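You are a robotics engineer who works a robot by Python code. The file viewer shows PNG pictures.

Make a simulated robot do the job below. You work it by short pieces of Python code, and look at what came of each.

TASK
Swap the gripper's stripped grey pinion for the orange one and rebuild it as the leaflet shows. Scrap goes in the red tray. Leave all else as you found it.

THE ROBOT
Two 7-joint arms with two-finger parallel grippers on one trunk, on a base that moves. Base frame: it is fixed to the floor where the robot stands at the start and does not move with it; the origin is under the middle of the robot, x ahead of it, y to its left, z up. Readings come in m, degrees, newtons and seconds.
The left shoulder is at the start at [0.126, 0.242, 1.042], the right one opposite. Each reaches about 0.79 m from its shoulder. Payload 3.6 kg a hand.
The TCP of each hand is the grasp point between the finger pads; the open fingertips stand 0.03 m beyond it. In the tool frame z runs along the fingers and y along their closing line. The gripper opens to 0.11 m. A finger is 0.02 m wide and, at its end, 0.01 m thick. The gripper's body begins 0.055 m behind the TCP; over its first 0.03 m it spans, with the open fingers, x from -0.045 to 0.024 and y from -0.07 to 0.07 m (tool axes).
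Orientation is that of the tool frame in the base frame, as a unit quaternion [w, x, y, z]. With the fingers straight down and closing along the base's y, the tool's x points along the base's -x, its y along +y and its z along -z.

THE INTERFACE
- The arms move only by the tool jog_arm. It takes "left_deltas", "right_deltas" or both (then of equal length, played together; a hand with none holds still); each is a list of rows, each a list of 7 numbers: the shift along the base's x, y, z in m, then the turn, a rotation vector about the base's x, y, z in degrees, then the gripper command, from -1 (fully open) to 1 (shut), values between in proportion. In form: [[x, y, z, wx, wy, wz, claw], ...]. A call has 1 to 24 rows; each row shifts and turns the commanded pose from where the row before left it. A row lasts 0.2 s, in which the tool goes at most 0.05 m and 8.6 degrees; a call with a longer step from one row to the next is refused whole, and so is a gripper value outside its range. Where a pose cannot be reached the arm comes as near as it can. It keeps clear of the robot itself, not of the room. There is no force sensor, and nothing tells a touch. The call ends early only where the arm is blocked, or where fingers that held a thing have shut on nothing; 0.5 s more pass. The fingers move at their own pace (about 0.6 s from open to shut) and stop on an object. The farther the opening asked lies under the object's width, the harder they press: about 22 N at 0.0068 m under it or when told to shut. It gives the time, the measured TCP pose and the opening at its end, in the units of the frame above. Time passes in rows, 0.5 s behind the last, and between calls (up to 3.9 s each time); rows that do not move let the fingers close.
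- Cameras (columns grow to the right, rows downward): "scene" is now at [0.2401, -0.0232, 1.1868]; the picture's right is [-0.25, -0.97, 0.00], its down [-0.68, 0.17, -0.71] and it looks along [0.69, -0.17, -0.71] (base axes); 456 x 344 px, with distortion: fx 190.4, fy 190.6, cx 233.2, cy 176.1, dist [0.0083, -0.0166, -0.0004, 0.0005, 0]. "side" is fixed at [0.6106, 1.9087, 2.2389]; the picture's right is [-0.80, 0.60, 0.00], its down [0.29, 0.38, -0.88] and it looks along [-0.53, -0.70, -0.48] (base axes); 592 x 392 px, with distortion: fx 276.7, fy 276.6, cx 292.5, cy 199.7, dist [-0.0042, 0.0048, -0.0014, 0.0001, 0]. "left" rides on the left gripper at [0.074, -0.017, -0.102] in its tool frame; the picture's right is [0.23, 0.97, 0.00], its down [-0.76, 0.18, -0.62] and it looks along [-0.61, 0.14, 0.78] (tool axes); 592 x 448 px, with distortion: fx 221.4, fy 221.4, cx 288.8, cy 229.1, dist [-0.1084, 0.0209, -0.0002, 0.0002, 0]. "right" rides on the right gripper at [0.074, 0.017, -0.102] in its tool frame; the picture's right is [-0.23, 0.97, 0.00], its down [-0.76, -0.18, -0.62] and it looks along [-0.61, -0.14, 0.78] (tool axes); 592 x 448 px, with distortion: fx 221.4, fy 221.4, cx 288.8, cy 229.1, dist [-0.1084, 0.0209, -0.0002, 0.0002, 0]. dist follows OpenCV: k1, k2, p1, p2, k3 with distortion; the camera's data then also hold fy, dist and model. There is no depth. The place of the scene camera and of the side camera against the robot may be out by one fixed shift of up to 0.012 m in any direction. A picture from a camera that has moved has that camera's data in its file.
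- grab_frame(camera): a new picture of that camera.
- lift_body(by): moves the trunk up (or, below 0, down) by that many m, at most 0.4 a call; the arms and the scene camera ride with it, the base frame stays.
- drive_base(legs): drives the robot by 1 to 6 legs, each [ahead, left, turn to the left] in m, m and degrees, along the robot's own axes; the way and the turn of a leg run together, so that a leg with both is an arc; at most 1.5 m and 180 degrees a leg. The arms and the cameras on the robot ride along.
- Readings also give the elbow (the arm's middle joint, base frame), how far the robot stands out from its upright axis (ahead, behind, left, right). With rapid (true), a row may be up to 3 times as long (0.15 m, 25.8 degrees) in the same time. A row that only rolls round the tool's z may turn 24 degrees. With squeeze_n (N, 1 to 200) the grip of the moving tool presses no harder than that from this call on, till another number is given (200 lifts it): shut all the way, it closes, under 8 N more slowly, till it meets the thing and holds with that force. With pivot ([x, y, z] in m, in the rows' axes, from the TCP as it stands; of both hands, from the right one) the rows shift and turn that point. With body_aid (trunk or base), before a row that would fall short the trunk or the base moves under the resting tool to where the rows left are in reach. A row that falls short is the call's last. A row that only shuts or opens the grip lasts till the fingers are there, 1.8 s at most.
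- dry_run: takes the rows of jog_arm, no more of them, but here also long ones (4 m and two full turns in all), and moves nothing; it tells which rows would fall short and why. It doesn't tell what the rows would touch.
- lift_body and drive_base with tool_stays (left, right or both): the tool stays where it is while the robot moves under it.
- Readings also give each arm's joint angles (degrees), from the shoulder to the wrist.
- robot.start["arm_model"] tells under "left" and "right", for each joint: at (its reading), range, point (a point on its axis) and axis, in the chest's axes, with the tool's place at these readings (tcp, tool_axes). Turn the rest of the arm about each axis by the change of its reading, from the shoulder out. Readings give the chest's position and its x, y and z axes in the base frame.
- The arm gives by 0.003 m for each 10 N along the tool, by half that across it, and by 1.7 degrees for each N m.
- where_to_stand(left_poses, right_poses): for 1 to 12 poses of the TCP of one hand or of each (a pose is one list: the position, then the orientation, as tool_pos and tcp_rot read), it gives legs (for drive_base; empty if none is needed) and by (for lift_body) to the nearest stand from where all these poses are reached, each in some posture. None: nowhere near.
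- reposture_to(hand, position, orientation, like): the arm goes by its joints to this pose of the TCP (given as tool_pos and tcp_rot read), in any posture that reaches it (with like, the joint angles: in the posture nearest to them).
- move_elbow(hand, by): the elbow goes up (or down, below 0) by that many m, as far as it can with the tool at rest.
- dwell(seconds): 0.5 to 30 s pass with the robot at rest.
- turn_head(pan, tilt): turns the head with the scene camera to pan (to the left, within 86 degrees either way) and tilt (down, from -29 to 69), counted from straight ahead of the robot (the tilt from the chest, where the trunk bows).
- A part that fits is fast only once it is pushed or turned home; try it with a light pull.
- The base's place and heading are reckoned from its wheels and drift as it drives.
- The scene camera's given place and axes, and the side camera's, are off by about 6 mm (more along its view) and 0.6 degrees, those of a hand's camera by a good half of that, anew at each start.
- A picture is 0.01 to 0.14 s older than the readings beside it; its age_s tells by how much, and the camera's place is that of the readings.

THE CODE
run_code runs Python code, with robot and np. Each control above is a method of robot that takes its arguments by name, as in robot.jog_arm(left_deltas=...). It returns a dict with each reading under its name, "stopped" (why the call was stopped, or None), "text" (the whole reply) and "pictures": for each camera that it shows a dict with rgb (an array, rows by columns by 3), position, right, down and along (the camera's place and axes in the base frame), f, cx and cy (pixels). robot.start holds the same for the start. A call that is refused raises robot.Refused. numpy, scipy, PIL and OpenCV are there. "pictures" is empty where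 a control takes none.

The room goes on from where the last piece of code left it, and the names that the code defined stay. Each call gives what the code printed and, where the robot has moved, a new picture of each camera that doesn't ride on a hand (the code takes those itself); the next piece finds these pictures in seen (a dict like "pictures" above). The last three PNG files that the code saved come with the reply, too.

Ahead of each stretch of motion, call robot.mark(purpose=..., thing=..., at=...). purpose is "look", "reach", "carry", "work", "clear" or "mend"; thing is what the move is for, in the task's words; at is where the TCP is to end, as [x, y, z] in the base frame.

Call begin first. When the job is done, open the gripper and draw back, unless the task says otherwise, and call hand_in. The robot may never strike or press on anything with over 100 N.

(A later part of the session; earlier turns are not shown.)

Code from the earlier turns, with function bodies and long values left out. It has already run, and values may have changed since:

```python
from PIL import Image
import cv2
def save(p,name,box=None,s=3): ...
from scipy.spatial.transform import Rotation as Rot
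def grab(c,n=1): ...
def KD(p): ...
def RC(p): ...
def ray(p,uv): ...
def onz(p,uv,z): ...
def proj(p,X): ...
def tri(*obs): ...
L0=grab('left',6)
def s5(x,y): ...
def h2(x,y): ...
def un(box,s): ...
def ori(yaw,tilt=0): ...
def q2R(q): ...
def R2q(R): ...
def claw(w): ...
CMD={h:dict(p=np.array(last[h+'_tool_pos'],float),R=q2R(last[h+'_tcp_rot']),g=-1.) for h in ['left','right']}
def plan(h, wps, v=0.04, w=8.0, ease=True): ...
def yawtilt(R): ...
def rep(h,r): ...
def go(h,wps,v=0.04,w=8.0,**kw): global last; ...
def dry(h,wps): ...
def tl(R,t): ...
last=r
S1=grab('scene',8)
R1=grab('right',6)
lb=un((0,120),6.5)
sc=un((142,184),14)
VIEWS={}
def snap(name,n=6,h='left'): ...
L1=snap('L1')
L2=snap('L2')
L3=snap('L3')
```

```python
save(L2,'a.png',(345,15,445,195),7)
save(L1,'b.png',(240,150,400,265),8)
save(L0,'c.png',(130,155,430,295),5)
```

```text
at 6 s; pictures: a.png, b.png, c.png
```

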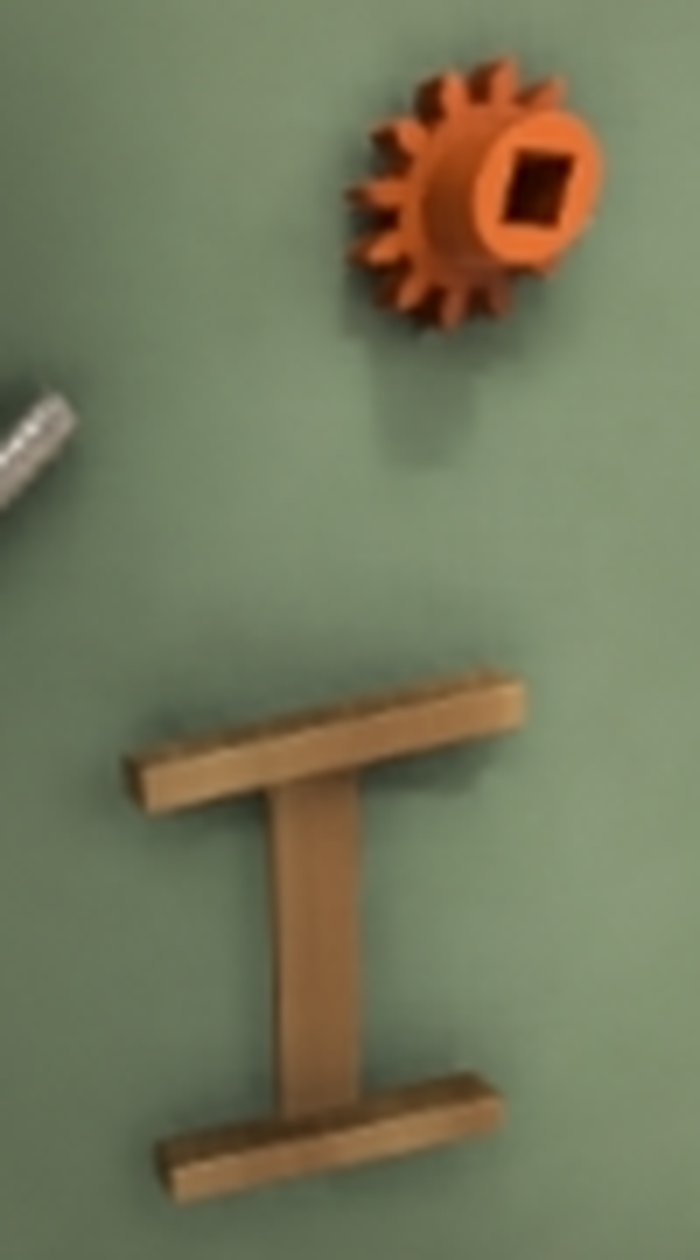

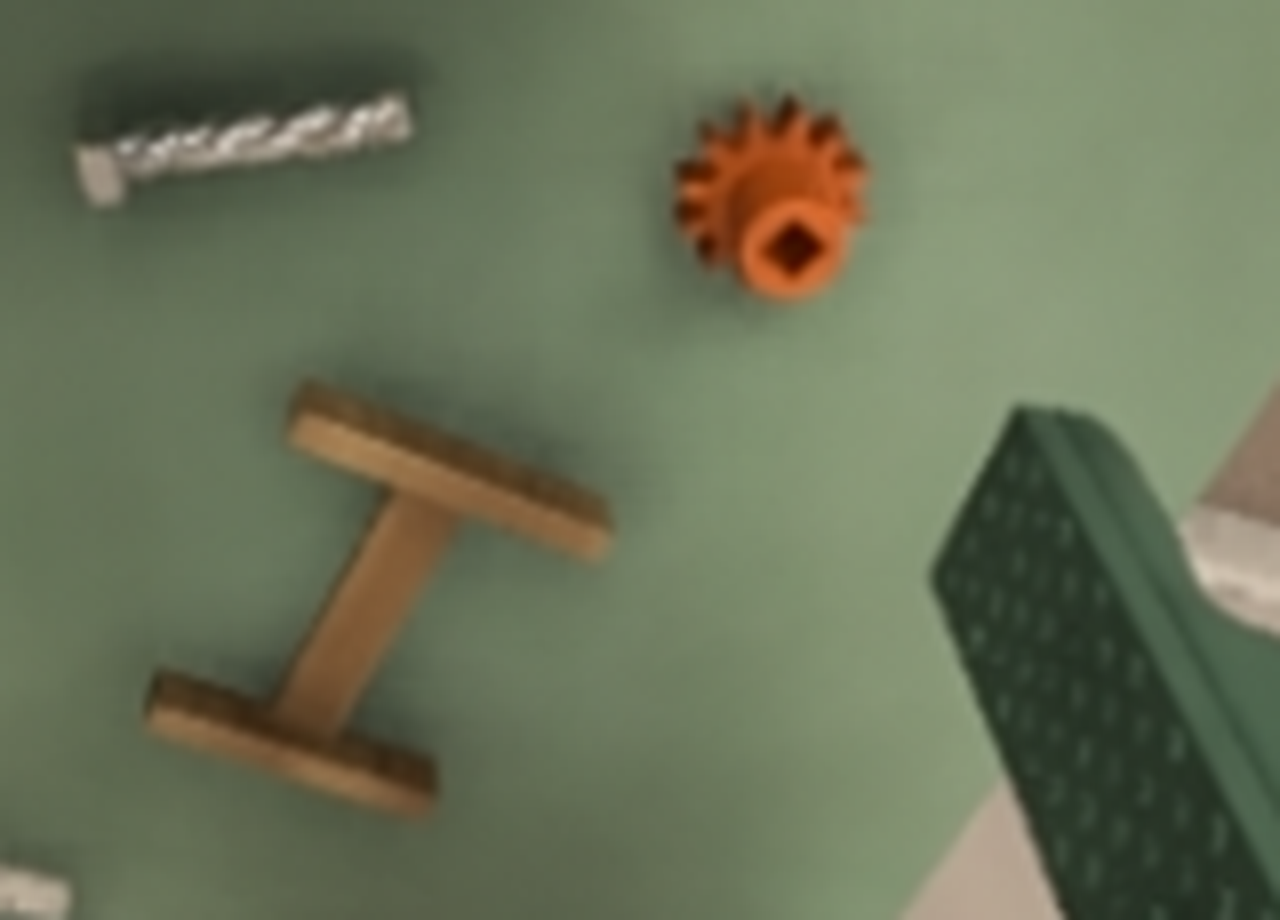

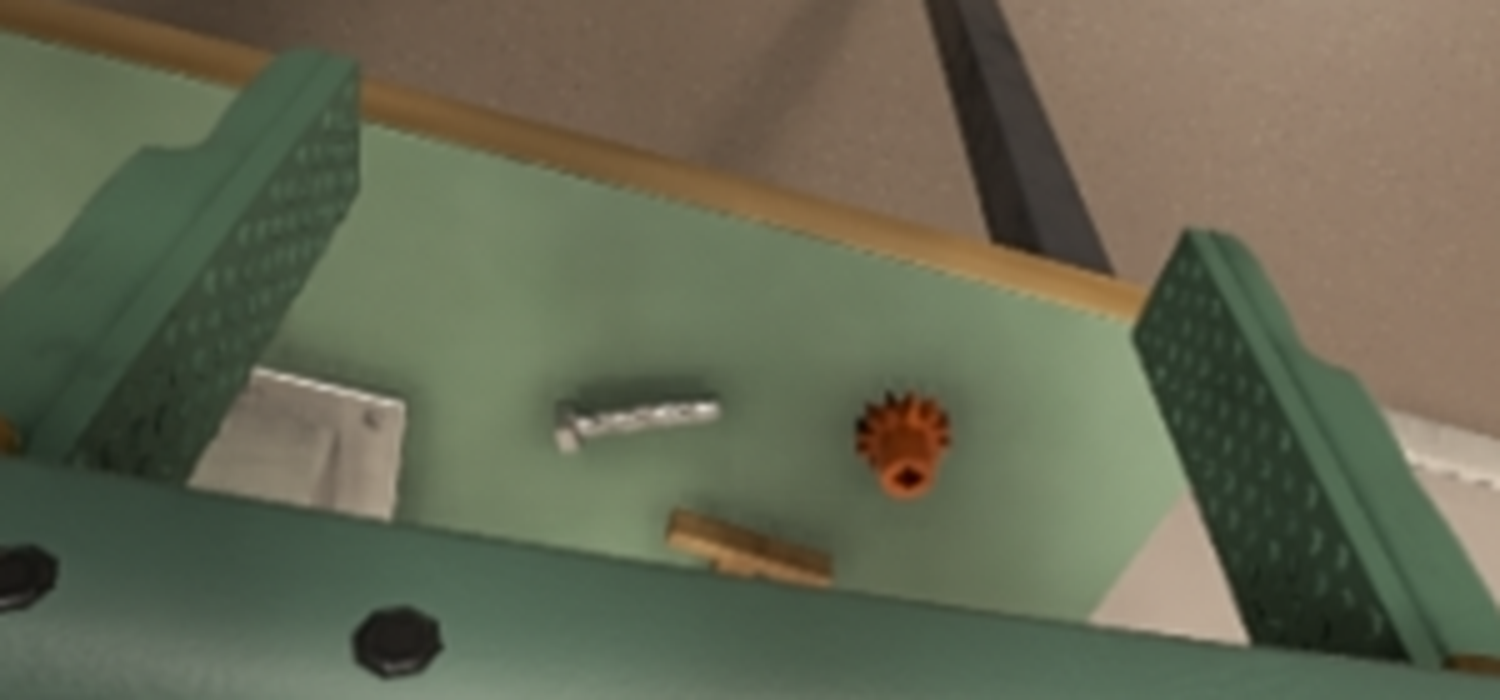

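```python
from scipy.optimize import least_squares
RC0=np.array([[0.2259,0.9741,0.0007],[-0.7609,0.1769,-0.6243],[-0.6083,0.1403,0.7812]]);u_,s_,v_=np.linalg.svd(RC0);RC0=u_@v_
TC0=np.array([.074,-.017,-.102])
PAR={}; SIG={}; PRI={}
def par(**kw):
    for k,v in kw.items():
        v,s=v if isinstance(v,tuple) else (v,.02)
        PAR[k]=v;PRI[k]=v;SIG[k]=s
par(mx=(0,.003),my=(0,.003),mz=(0,.003),ma=(0,.006),mb=(0,.006),mc=(0,.006))
def addview(n,sp=.0005,sr=.002,usecmd=True):
    p=VIEWS[n]
    Rt=Rot.from_matrix(RC(p).T@RC0)
    ps=[p['meas'][0],p['position']-Rt.apply(TC0)]+([p['cmd'][0]] if usecmd else [])
    p['T0']=(np.mean(ps,0),Rot.concatenate([Rt,p['meas'][1]]+([p['cmd'][1]] if usecmd else [])).mean())
    par(**{n+'_'+k:(0,sp) for k in 'xyz'},**{n+'_'+k:(0,sr) for k in 'abc'})
def tool(n,Q=None):
    Q=Q or PAR; t,R=VIEWS[n]['T0']; return t+np.array([Q[n+'_'+k] for k in 'xyz']),Rot.from_rotvec([Q[n+'_'+k] for k in 'abc'])*R
def mount(Q): return TC0+np.array([Q['mx'],Q['my'],Q['mz']]),RC0@Rot.from_rotvec([Q['ma'],Q['mb'],Q['mc']]).as_matrix()
def cam(n,Q=None):
    Q=Q or PAR; tc,Rc=mount(Q)
    if n=='T': p=dict(L0); t,R=np.zeros(3),Rot.identity()
    else: p=dict(VIEWS[n]); t,R=tool(n,Q)
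    M=Rc@R.as_matrix().T; p.update(position=t+R.apply(tc),right=M[0],down=M[1],along=M[2],M=M); return p
def fproj(c,X):
    Y=(np.atleast_2d(X)-c['position'])@c['M'].T; x=Y[:,0]/Y[:,2];y=Y[:,1]/Y[:,2];r2=x*x+y*y;k1,k2,p1,p2,_=c['dist'];f=1+k1*r2+k2*r2*r2
    return np.c_[c['f']*(x*f+2*p1*x*y+p2*(r2+2*x*x))+c['cx'],c['fy']*(y*f+p1*(r2+2*y*y)+2*p2*x*y)+c['cy']]
def Mw(u,v,z,Q=None):
    Q=Q or PAR; c,s=np.cos(Q['th']),np.sin(Q['th']); return np.array([Q['cx']+c*u-s*v,Q['cy']+s*u+c*v,z])
def wM(X,Q=None):
    Q=Q or PAR; c,s=np.cos(Q['th']),np.sin(Q['th']); dx,dy=X[0]-Q['cx'],X[1]-Q['cy']; return np.array([c*dx+s*dy,-s*dx+c*dy,X[2]])
def Fw(pre,u,v,z,Q):
    c,s=np.cos(Q[pre+'th']),np.sin(Q[pre+'th']); return np.array([Q[pre+'x']+c*u-s*v,Q[pre+'y']+s*u+c*v,z])
OBS=[]
def ev(e,Q):
    return eval(e,{'np':np,'M':lambda u,v,z:Mw(u,v,z,Q),'F':lambda p,u,v,z:Fw(p,u,v,z,Q),'V':lambda *a:np.array(a)},Q)
def ob(n,e,uv,s=.4): OBS.append((n,compile(e,'e','eval'),np.array(uv),s,e))
EDG=[]  # (view, exprA, exprB, pts(Nx2 undistorted normalised), sigma)
def solve(free=None,verbose=True):
    keys=free or list(PAR)
    def res(x):
        Q=dict(PAR);Q.update(zip(keys,x)); C={}
        out=[]
        for n,e,uv,s,_ in OBS:
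            if n not in C: C[n]=cam(n,Q)
            out.append((fproj(C[n],ev(e,Q))[0]-uv)/s)
        for n,ea,eb,pts,s,_ in EDG:
            if n not in C: C[n]=cam(n,Q)
            c=C[n]; l=np.cross(c['M']@(ev(ea,Q)-c['position']),c['M']@(ev(eb,Q)-c['position'])); l/=np.hypot(l[0],l[1])
            out.append((pts@l[:2]+l[2])*221.4/s)
        out.append([(Q[k]-PRI[k])/SIG[k] for k in keys]); return np.concatenate(out)
    r=least_squares(res,[PAR[k] for k in keys],x_scale=[min(SIG[k],.01) for k in keys],loss='soft_l1',f_scale=2)
    PAR.update(zip(keys,map(float,r.x))); sd=np.sqrt(np.diag(np.linalg.inv(r.jac.T@r.jac)))
    global SD; SD=dict(zip(keys,sd))
    if verbose:
        print(' '.join(f'{k}={PAR[k]*1e3:.1f}({s*1e3:.1f})' for k,s in zip(keys,sd) if not (k[-2:] in('_a','_b','_c'))))
        i=0
        for o in OBS:
            e=r.fun[i:i+2]*o[3]; i+=2
            if np.abs(e).max()>2*o[3]: print('  out',o[0],o[4],e.round(2))
        for o in EDG:
            e=r.fun[i:i+len(o[3])]*o[4]; i+=len(o[3])
            if np.abs(e).max()>2*o[4]: print('  outE',o[0],o[5],e.round(2))
for n in ['L1','L2','L3']: addview(n,usecmd=n!='L1')
par(cx=.602,cy=.006,th=(-.07,.1),pu=.047,pv=.088,pz=.811,cu=.027,cv=.068,cz=.865,hz=.876,su=.0085,s0=.019,s1=.06,du=.0105,dv=.0085,dz=.916,dz0=.895,dL=.053,dR=-.053,
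    ox=.533,oy=.267,oz=.835,oth=(.6,.5),ob_=.004,Hx=.65,Hy=.215,Hth=(-.22,.2),Hu=.044,Hu2=.036,Hv=.035,Hz=.82,fx=(.01,.001),fz=(.03,.001),fw=(0,.0005))
l3a=un((225,88),10);l3b=un((205,165),9);l2c=un((160,125),7);l2a=un((345,15),7);l1b=un((240,150),8);l0c=un((130,155),5)
OBS.clear()
ob('L1','M(-pu,-pv,pz)',lb(547,81));ob('L1','M(-pu,pv,pz)',lb(1379,289));ob('L1','M(pu,pv,pz)',lb(1340,632))
ob('L2','M(-pu,-pv,pz)',l2c(69,424));ob('L2','M(-pu,pv,pz)',l2c(832,72));ob('L2','M(pu,pv,pz)',l2c(1013,492))
ob('L3','M(-pu,pv,pz)',l3a(278,76));ob('L3','M(pu,pv,pz)',l3a(1135,293));ob('L3','M(pu,-pv,pz)',l3b(832,652))
ob('L1','M(-cu,-cv,cz)',lb(468,297),.6);ob('L3','M(-cu,-cv,cz)',l3b(355,714));ob('L3','M(cu,-cv,cz)',l3b(765,780));ob('L3','M(cu,cv,cz)',l3a(976,620),.7);ob('L3','M(-cu,cv,cz)',l3a(364,478),.7);ob('L2','M(cu,cv,cz)',l2c(882,610),.6)
ob('L1','M(0,0,hz)',lb(806,526));ob('L2','M(0,0,hz)',l2c(467,633));ob('L3','M(0,0,hz)',l3b(652,393))
ob('L3','M(-su,-s0,cz)',l3b(549,466));ob('L3','M(su,-s0,cz)',l3b(695,490));ob('L3','M(su,s0,cz)',l3b(771,215));ob('L2','M(-su,s0,cz)',l2c(551,525));ob('L2','M(su,s0,cz)',l2c(603,607));ob('L2','M(-su,s1,cz)',l2c(768,440));ob('L3','M(-su,s1,cz)',l3a(562,569));ob('L3','M(su,s1,cz)',l3a(766,613));ob('L1','M(-su,-s0,cz)',lb(732,440));ob('L1','M(su,-s0,cz)',lb(745,522))
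ob('L3','M(-du,dL-dv,dz)',l3a(475,970));ob('L3','M(du,dL-dv,dz)',l3a(768,1003),3);ob('L3','M(du,dL+dv,dz)',l3a(828,795),1)
ob('L2','M(du,dL-dv,dz)',l2c(720,733));ob('L2','M(du,dL+dv,dz)',l2c(821,695));ob('L2','M(-du,dL-dv,dz)',l2c(648,615),.6)
ob('L1','M(-du,dR-dv,dz)',lb(306,510),1);ob('L1','M(du,dR+dv,dz)',lb(445,634),1);ob('L1','M(du,dR-dv,dz)',lb(349,609),1)
ob('L1','V(ox,oy,oz)',l1b(793,248));ob('L2','V(ox,oy,oz)',l2a(538,188))
for e,a,b in [('-Hu,-Hv',(301,410),(141,768)),('-Hu,Hv',(615,532),(527,679)),('-Hu2,Hv',(600,564),(525,725)),('-Hu2,-Hv',(286,441),(147,814)),('Hu,-Hv',(143,725),(175,1204)),('Hu,Hv',(426,819),(503,1125))]:
    ob('L1',f"F('H',{e},Hz)",l1b(*a),.6);ob('L2',f"F('H',{e},Hz)",l2a(*b),.6)
ob('T','V(fx,.055+fw,fz)',l0c(1188,227));ob('T','V(-fx,.055+fw,fz)',l0c(1131,336));ob('T','V(fx,-.055-fw,fz)',l0c(359,62));ob('T','V(-fx,-.055-fw,fz)',l0c(360,190))
ob('T','V(fx,.0375+fw,fz)',l2c(1287,492));ob('T','V(-fx,.0375+fw,fz)',l2c(1219,655));ob('T','V(fx,-.0375-fw,fz)',l2c(483,328));ob('T','V(-fx,-.0375-fw,fz)',l2c(476,510),1)
ob('T','V(fx,.023+fw,fz)',l3b(1072,236),.6);ob('T','V(fx,-.023-fw,fz)',l3b(423,101),.6)
solve()
```

```text
mx=0.3(0.7) my=2.4(0.5) mz=2.1(1.2) ma=3.3(2.3) mb=2.3(3.2) mc=-3.2(2.4) L1_x=-0.0(0.5) L1_y=-0.0(0.5) L1_z=0.2(0.4) L2_x=0.2(0.4) L2_y=0.1(0.4) L2_z=0.1(0.4) L3_x=-0.2(0.5) L3_y=-0.2(0.4) L3_z=-0.3(0.5) cx=602.9(0.6) cy=7.7(0.9) th=-75.3(3.1) pu=47.1(0.4) pv=89.1(0.6) pz=806.8(2.1) cu=28.9(0.3) cv=67.0(0.5) cz=863.3(1.8) hz=872.8(1.8) su=9.5(0.2) s0=20.1(0.3) s1=62.7(0.5) du=11.5(0.3) dv=9.1(0.3) dz=910.4(1.7) dz0=895.0(20.0) dL=55.9(0.6) dR=-55.4(0.9) ox=537.9(1.1) oy=273.9(1.4) oz=828.7(3.1) oth=600.0(500.0) ob_=4.0(20.0) Hx=645.9(1.9) Hy=225.3(1.0) Hth=-203.0(5.9) Hu=43.5(0.6) Hu2=35.7(0.7) Hv=33.7(0.4) Hz=814.3(3.2) fx=9.7(0.1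) fz=29.7(1.0) fw=0.7(0.3)
  out L1 M(0,0,hz) [0.59 0.84]
  out L3 M(-du,dL-dv,dz) [ 0.32 -1.54]
at 6 s; pictures: none, as the robot has not moved
```

```python
from scipy.ndimage import map_coordinates
def find_edge(img,uv,nrm,rng=2.5,tan=None):
    ts=np.arange(-rng-1,rng+1.01,.1); tg=np.array([-nrm[1],nrm[0]])
    prof=0
    for a in (-1,0,1):
        pts=uv+a*tg+ts[:,None]*nrm
        prof=prof+np.stack([map_coordinates(img[...,c],[pts[:,1],pts[:,0]],order=3,prefilter=False,mode='nearest') for c in range(3)],1)/3
    g=np.linalg.norm(prof[10:]-prof[:-10],axis=1); tt=ts[5:-5]; m=np.abs(tt)<=rng
    i=np.argmax(np.where(m,g,0)); 
    if abs(tt[i])>rng-.15: return None,0
    d=(g[i-1]-g[i+1])/(2*(g[i-1]-2*g[i]+g[i+1])-1e-9)
    return uv+(tt[i]+d*.1)*nrm,g[i]
def edge(n,a,b,t0=.15,t1=.85,k=4,s=.35,rng=2.5,src=None):
    c=cam(n); img=(src or VIEWS[n])['rgb'].astype(float); A,B=ev(a,PAR),ev(b,PAR); pts=[]
    for t in np.linspace(t0,t1,k):
        uv=fproj(c,[A+(B-A)*t,A+(B-A)*(t+.01)]); d=uv[1]-uv[0]; d/=np.linalg.norm(d)
        if not(3<uv[0][0]<588 and 3<uv[0][1]<444): continue
        q,g=find_edge(img,uv[0],np.array([d[1],-d[0]]),rng)
        if q is not None and g>4: pts.append(q)
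    if not pts: print('no edge',n,a,b); return
    K,D=KD(c); x=cv2.undistortPointsIter(np.array(pts)[:,None],K,D,None,None,(3,50,1e-9))[:,0]
    EDG.append((n,compile(a,'a','eval'),compile(b,'b','eval'),x,s,a+'-'+b)); EP.setdefault(n,[]).extend(pts)
EP={}
def show(n,name,box,s,polys=(),gain=1.0,pts=True,img=None):
    c=cam(n) if isinstance(n,str) else n
    rgb=img if img is not None else c['rgb']
    rgb=(255*(rgb/255.)**(1/gain)).astype(np.uint8)
    im=np.array(Image.fromarray(rgb).crop(box).resize((int((box[2]-box[0])*s),int((box[3]-box[1])*s)),Image.LANCZOS))
    f=lambda uv:((np.array(uv)-box[:2]+.5)*s-.5)
    for pl in polys:
        pl=np.array(pl); 
        if len(pl)>1: pl=np.concatenate([np.linspace(pl[i],pl[i+1],6) for i in range(len(pl)-1)])
        uv=f(proj(c,pl)); 
        if len(pl)==1: cv2.drawMarker(im,tuple(uv[0].round().astype(int).tolist()),(0,255,255),cv2.MARKER_CROSS,12,1)
        else: cv2.polylines(im,[(uv*16).round().astype(np.int32)],False,(0,255,255),1,cv2.LINE_AA,4)
    if pts and isinstance(n,str):
        for q in EP.get(n,[]): cv2.circle(im,tuple(f(q).round().astype(int).tolist()),2,(255,0,0),-1)
    Image.fromarray(im).save(name)
def rect(u0,u1,v0,v1,z,f=None):
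    f=f or Mw; return [f(u0,v0,z),f(u1,v0,z),f(u1,v1,z),f(u0,v1,z),f(u0,v0,z)]
class NS:
    def __getattr__(s,k): return PAR[k]
Z=NS()
YAW=np.degrees(Z.th)-90
G=Mw(0,Z.dL,.924)
robot.mark(purpose='reach',thing='left finger pad',at=G.tolist())
go('left',[(G+[0,0,.02],ori(YAW),.04),(G,None,.034)],v=.025)
L4=snap('L4');addview('L4')
show('L4','a.png',(225,80,375,270),6,[rect(-Z.du,Z.du,Z.dL-Z.dv,Z.dL+Z.dv,Z.dz),rect(-Z.pu,Z.pu,-Z.pv,Z.pv,Z.pz),rect(-Z.cu,Z.cu,-Z.cv,Z.cv,Z.cz)],gain=1.4)
R4=grab('right',4);save(R4,'b.png',(345,112,525,252),7)
```

```text
t 7.3 stop None pos [0.6068, 0.0647, 0.9251] err mm [-0.3  1.2  1.1] yaw,ry,rx [-93.97  -0.08  -0.08] w 0.0339 q [104.6, 23.1, -73.5, 109.1, 142.0, -133.2, 40.9]
at 7 s; pictures: scene, side, a.png, b.png
```

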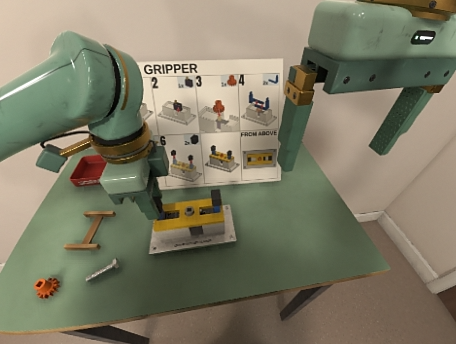

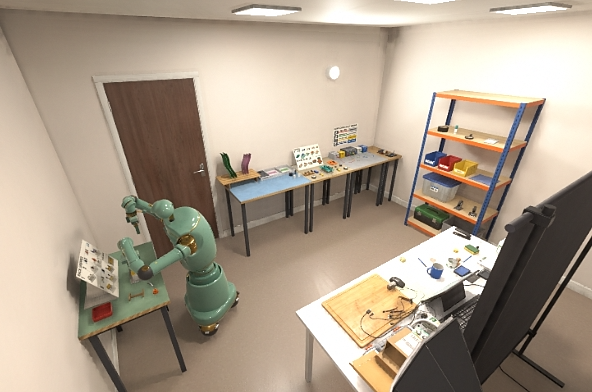

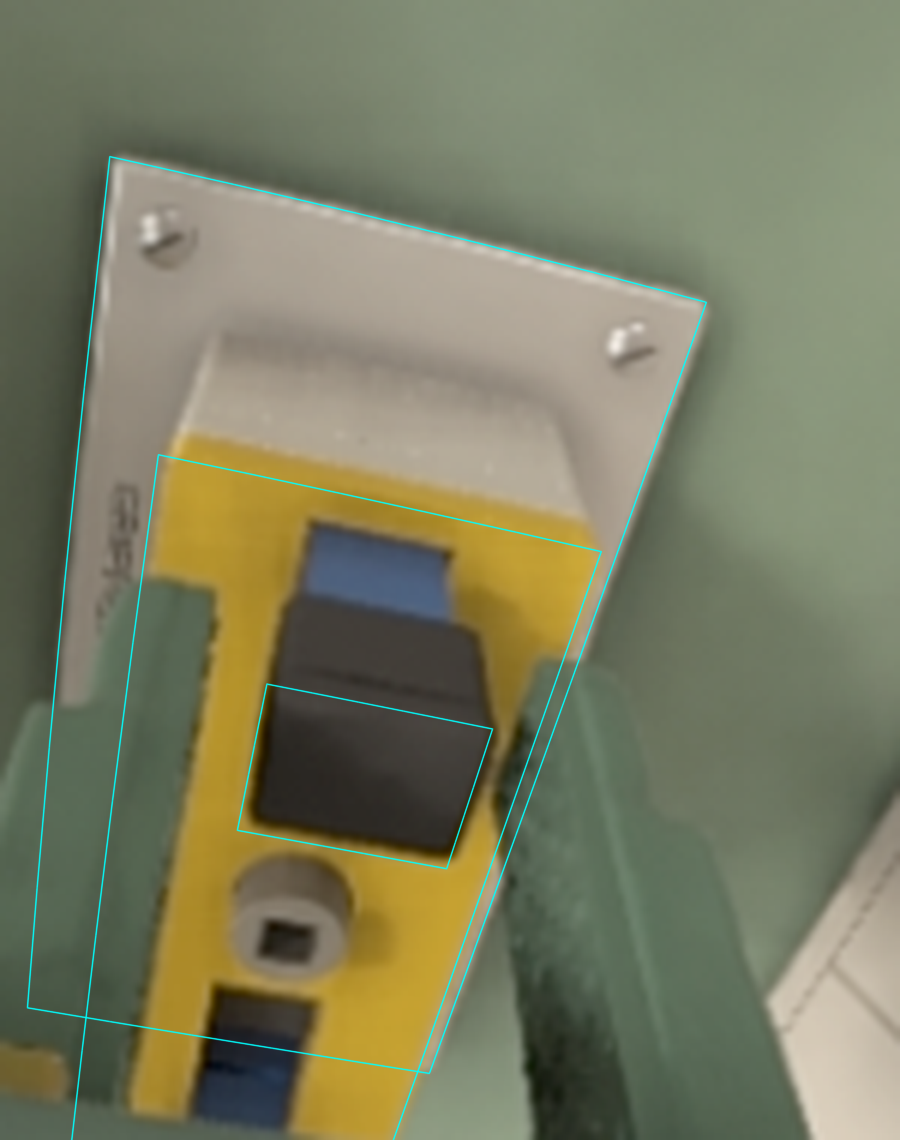

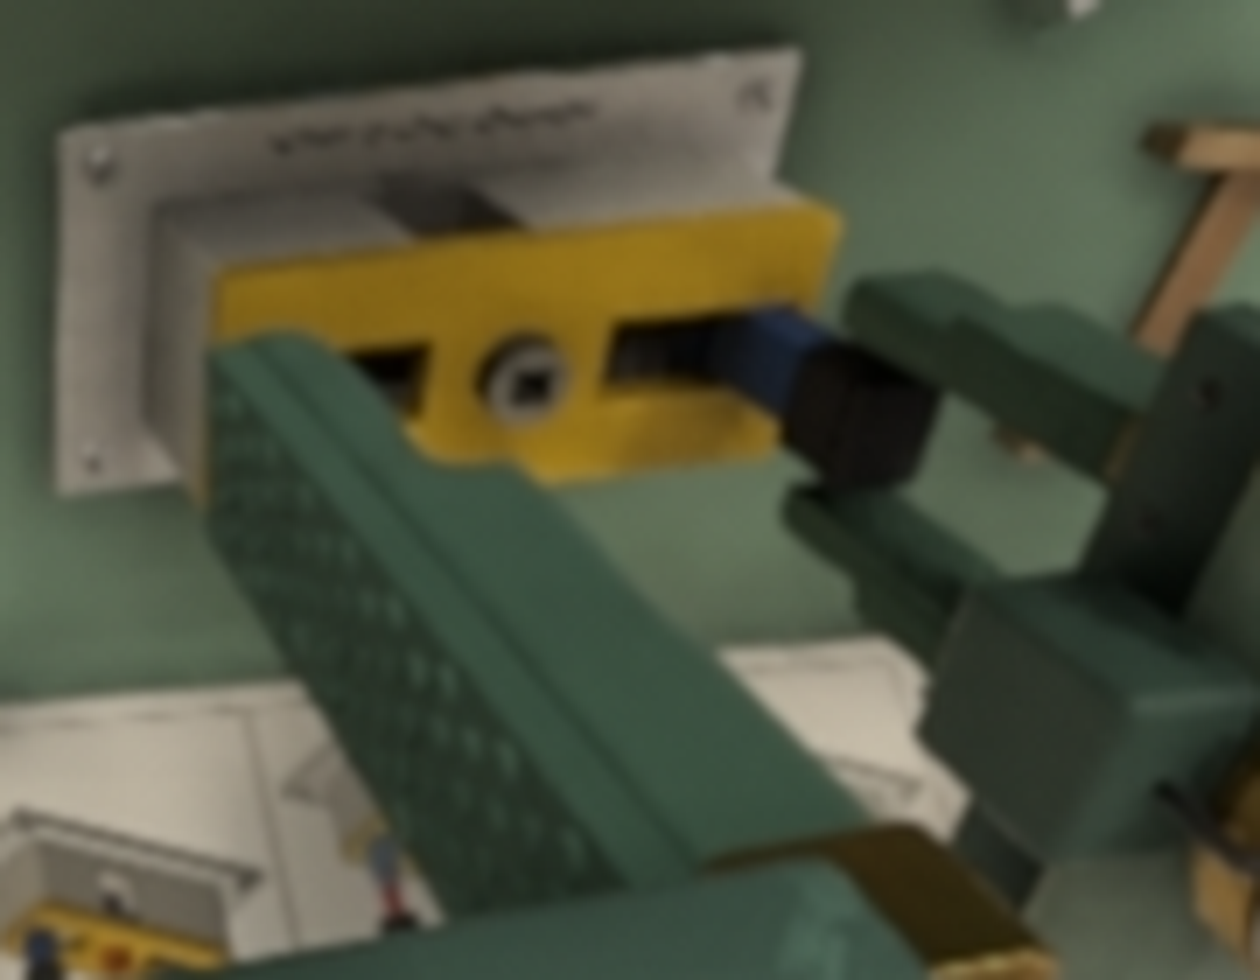

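```python
FIX={}
def addfix(n,p):
    FIX[n]=p; VIEWS[n]=p; par(**{n+'_'+k:(0,.006) for k in 'xyz'},**{n+'_'+k:(0,.012) for k in 'abc'})
_cam=cam
def cam(n,Q=None):
    Q=Q or PAR
    if n in FIX:
        p=dict(FIX[n]); M=RC(p)@Rot.from_rotvec([Q[n+'_'+k] for k in 'abc']).as_matrix()
        p.update(position=p['position']+np.array([Q[n+'_'+k] for k in 'xyz']),right=M[0],down=M[1],along=M[2],M=M); return p
    return _cam(n,Q)
def Tw(n,x,y,z,Q=None):
    t,R=tool(n,Q); return t+R.apply([x,y,z])
def ev(e,Q):
    return eval(e,{'np':np,'M':lambda u,v,z:Mw(u,v,z,Q),'F':lambda p,u,v,z:Fw(p,u,v,z,Q),'V':lambda *a:np.array(a),'T':lambda n,x,y,z:Tw(n,x,y,z,Q)},Q)
l4=un((225,80),6); r4=un((345,112),7); r1=un((345,112),10)
addfix('R',R4); addfix('S',S1)
ob('L4','M(-pu,pv,pz)',l4(110,158));ob('L4','M(pu,pv,pz)',l4(708,303));ob('L4','M(0,0,hz)',l4(287,942));ob('L4','M(-su,s1,cz)',l4(309,519));ob('L4','M(su,s1,cz)',l4(456,551));ob('L4','M(-su,-s0,cz)',l4(214,984));ob('L4','M(su,-s0,cz)',l4(321,1002))
ob('T','V(fx,.017+fw,fz)',l4(538,657),.5);ob('T','V(fx,-.017-fw,fz)',l4(217,590),.5)
ob('R','M(-pu,-pv,pz)',r4(60,132),.5);ob('R','M(-pu,pv,pz)',r4(803,48),.5);ob('R','M(pu,-pv,pz)',r4(54,498),.5);ob('R','M(0,0,hz)',r4(530,384),.5);ob('R','M(-cu,cv,cz)',r4(846,216),.7);ob('R','M(cu,cv,cz)',r4(777,459),.7);ob('R','M(-su,s0,cz)',r4(613,324),.7);ob('R','M(-su,-s0,cz)',r4(433,343),.7)
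ob('S','M(-pu,-pv,pz)',sc(1320,783),.6);ob('S','M(-pu,pv,pz)',sc(90,970),.6);ob('S','M(pu,-pv,pz)',sc(1230,287),.6);ob('S','M(0,0,hz)',sc(660,357));ob('S','M(-cu,-cv,cz)',sc(1158,503),.7);ob('S','M(-cu,cv,cz)',sc(158,640),.7);ob('S','M(su,-s0,cz)',sc(800,324),.6);ob('S','M(-su,-s0,cz)',sc(806,436),.6);ob('S','M(-su,s0,cz)',sc(524,472),.6);ob('S','M(su,s0,cz)',sc(530,357),.6)
OBS[:]=[o for o in OBS if 'dL' not in o[4] or o[0]=='L2']
ob('L4','M(-du,dL-dv,dz)',l4(247,820),1);ob('L4','M(du,dL-dv,dz)',l4(448,858),1);ob('L3','M(-du,dL-dv,dz)',l3a(480,955),1);ob('L3','M(du,dL-dv,dz)',l3a(768,1003),1)
solve(verbose=False)
for n in ['L3','L4']:
    edge(n,'M(-du,dL-dv,dz)','M(-du,dL+dv,dz)',.2,.8,3);edge(n,'M(du,dL-dv,dz)','M(du,dL+dv,dz)',.2,.8,3)
    edge(n,'M(-pu,pv,pz)','M(pu,pv,pz)');edge(n,'M(-pu,pv,pz)','M(-pu,.02,pz)');edge(n,'M(pu,pv,pz)','M(pu,.03,pz)')
edge('L4','M(-du,dL-dv,dz)','M(du,dL-dv,dz)',.2,.8,3);edge('L2','M(-du,dL-dv,dz)','M(du,dL-dv,dz)',.2,.8,3);edge('L2','M(du,dL-dv,dz)','M(du,dL+dv,dz)',.25,.75,3)
edge('L3','M(-cu,-cv,cz)','M(-cu,cv,cz)',.05,.95,6);edge('L3','M(cu,-cv,cz)','M(cu,cv,cz)',.05,.95,6)
ob('L4','M(-du,dL+dv,dz0)',l4(287,593),1);ob('L4','M(du,dL+dv,dz0)',l4(478,632),1)
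par(cz0=.857)
ob('L4','M(-cu,cv,cz0)',l4(178,431),.7);ob('L4','M(cu,cv,cz0)',l4(588,520),.7);ob('L1','M(-cu,-cv,cz0)',lb(490,280),1)
solve()
t,R=tool('L4');print(wM(t),yawtilt(R),np.degrees(Z.th))
def fingers(n,w):
    o=[]
    for s in(-1,1):
        y=s*(w/2+Z.fw); o.append([Tw(n,Z.fx,y,-.01),Tw(n,Z.fx,y,Z.fz),Tw(n,-Z.fx,y,Z.fz),Tw(n,-Z.fx,y,-.01)])
    return o
pol=[rect(-Z.du,Z.du,Z.dL-Z.dv,Z.dL+Z.dv,Z.dz),rect(-Z.pu,Z.pu,-Z.pv,Z.pv,Z.pz),rect(-Z.cu,Z.cu,-Z.cv,Z.cv,Z.cz)]+fingers('L4',.034)
show('L4','a.png',(225,80,375,270),6,pol,gain=1.4);show('R','b.png',(345,112,525,252),8,pol,gain=1.5)
```

```text
mx=0.4(0.6) my=2.4(0.3) mz=2.1(1.1) ma=3.1(1.5) mb=2.8(2.8) mc=-3.6(2.2) L1_x=-0.1(0.5) L1_y=0.0(0.4) L1_z=0.2(0.4) L2_x=0.2(0.4) L2_y=0.3(0.4) L2_z=-0.0(0.4) L3_x=0.2(0.4) L3_y=-0.5(0.4) L3_z=-0.5(0.4) cx=603.2(0.4) cy=7.3(0.7) th=-76.2(2.6) pu=47.3(0.3) pv=89.4(0.5) pz=806.1(1.7) cu=28.8(0.2) cv=67.4(0.4) cz=862.7(1.5) hz=872.0(1.5) su=9.5(0.1) s0=20.1(0.2) s1=62.8(0.4) du=11.8(0.1) dv=8.7(0.2) dz=909.5(1.3) dz0=888.8(2.0) dL=56.2(0.5) dR=-56.0(0.8) ox=538.0(1.0) oy=274.1(1.4) oz=828.3(3.1) oth=600.0(500.0) ob_=4.0(20.0) Hx=646.1(1.9) Hy=225.3(0.9) Hth=-203.4(5.8) Hu=43.5(0.6) Hu2=35.7(0.7) Hv=33.7(0.4) Hz=814.1(3.1) fx=9.7(0.1) fz=29.7(0.9) fw=0.7(0.2) L4_x=-0.3(0.4) L4_y=0.1(0.4) L4_z=0.3(0.4) R_x=4.4(3.2) R_y=1.7(2.9) R_z=-0.5(2.7) S_x=-4.3(3.6) S_y=-1.1(3.4) S_z=1.9(2.9) cz0=854.2(1.8)
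  outE L3 M(-cu,-cv,cz)-M(-cu,cv,cz) [-0.14  0.47 -1.86 -0.64 -0.06  0.03]
[-0.0008  0.057   0.9248] [-94.1104  -0.0409  -0.0213] -4.363892737719499
at 7 s; pictures: a.png, b.png
```

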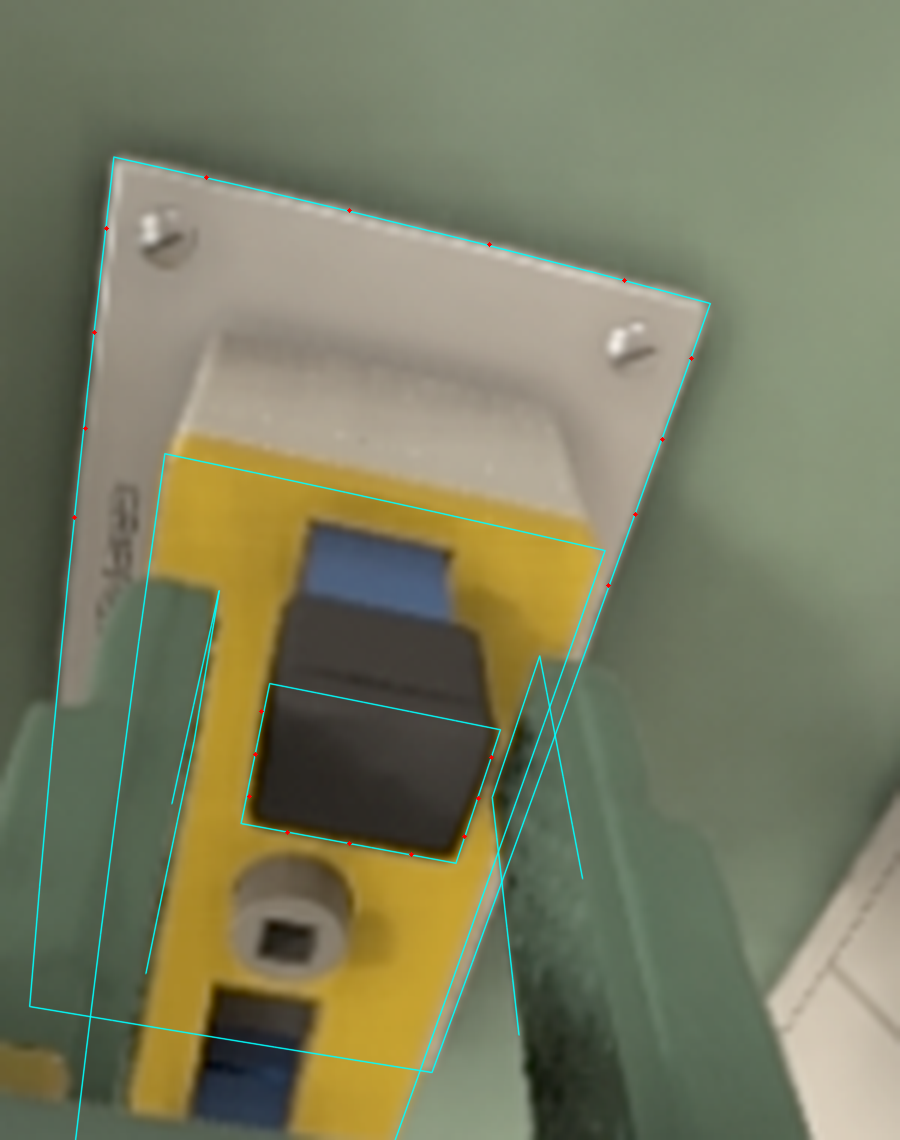

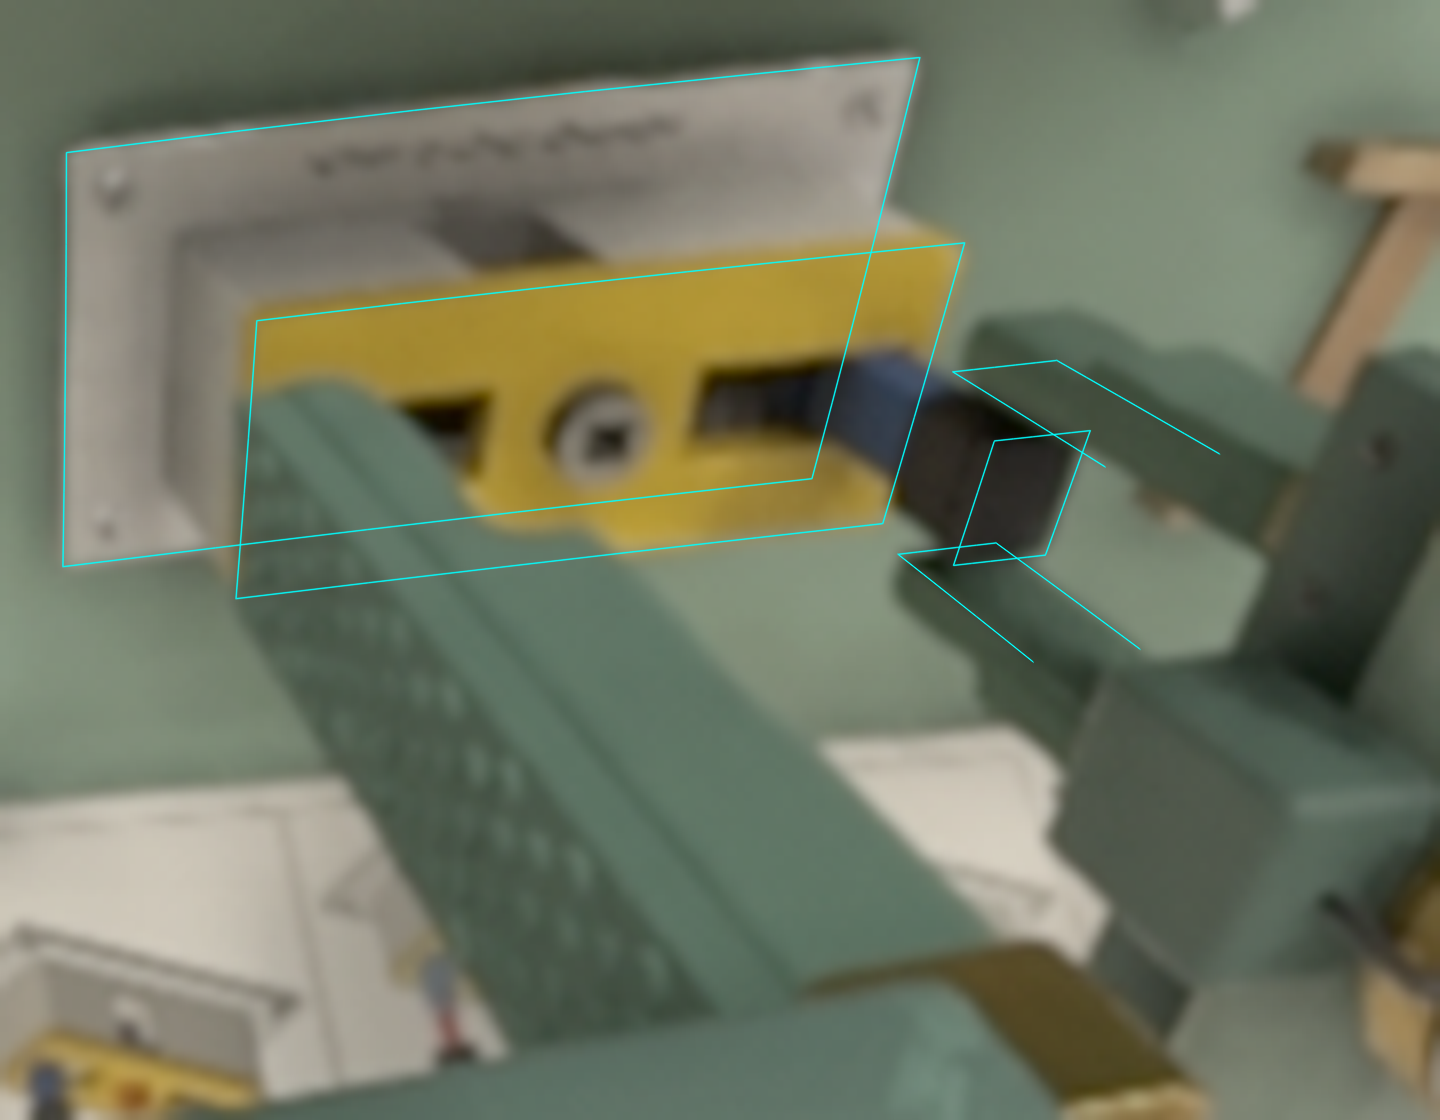

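```python
def find_edge(img,uv,nrm,rng=2.5,tan=None):
    ts=np.arange(-rng-1,rng+1.01,.1); tg=np.array([-nrm[1],nrm[0]]); Y=img@np.array([.299,.587,.114]); prof=0
    for a in (-1,0,1):
        pts=uv+a*tg+ts[:,None]*nrm
        prof=prof+map_coordinates(Y,[pts[:,1],pts[:,0]],order=3,prefilter=False,mode='nearest')/3
    g=np.abs(prof[10:]-prof[:-10]); tt=ts[5:-5]; m=np.abs(tt)<=rng
    i=np.argmax(np.where(m,g,0))
    if abs(tt[i])>rng-.15: return None,0
    d=(g[i-1]-g[i+1])/(2*(g[i-1]-2*g[i]+g[i+1])-1e-9)
    return uv+(tt[i]+d*.1)*nrm,g[i]
up=lambda z:np.array([0,0,z])
G_padL=CMD['left']['p']+[.0006,-.0003,-.001]
robot.mark(purpose='work',thing='left finger pad',at=(G_padL+up(.035)).tolist())
go('left',[(G_padL,None,.03),(G_padL,None,0)])
L5=snap('L5');addview('L5');R5=grab('right',4)
go('left',[(G_padL+up(.015),None,None,.005),(G_padL+up(.035),None,None,.01)])
L6=snap('L6');addview('L6');R6=grab('right',4)
show('L5','a.png',(225,80,375,270),6,gain=1.4);show('L6','b.png',(225,80,375,270),6,gain=1.4);save(R6,'c.png',(345,112,545,262),7)
```

```text
t 8.0 stop None pos [0.6072, 0.0646, 0.9248] err mm [-0.5  1.4  1.8] yaw,ry,rx [-94.13   0.25  -0.07] w 0.024 q [104.5, 23.0, -73.5, 108.8, 141.8, -133.2, 40.7]
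t 9.5 stop None pos [0.6082, 0.0625, 0.9597] err mm [ 0.5 -0.7  1.7] yaw,ry,rx [-94.13   0.08  -0.08] w 0.024 q [110.4, 22.3, -73.4, 106.4, 148.2, -134.7, 41.6]
at 10 s; pictures: scene, side, a.png, b.png, c.png
```

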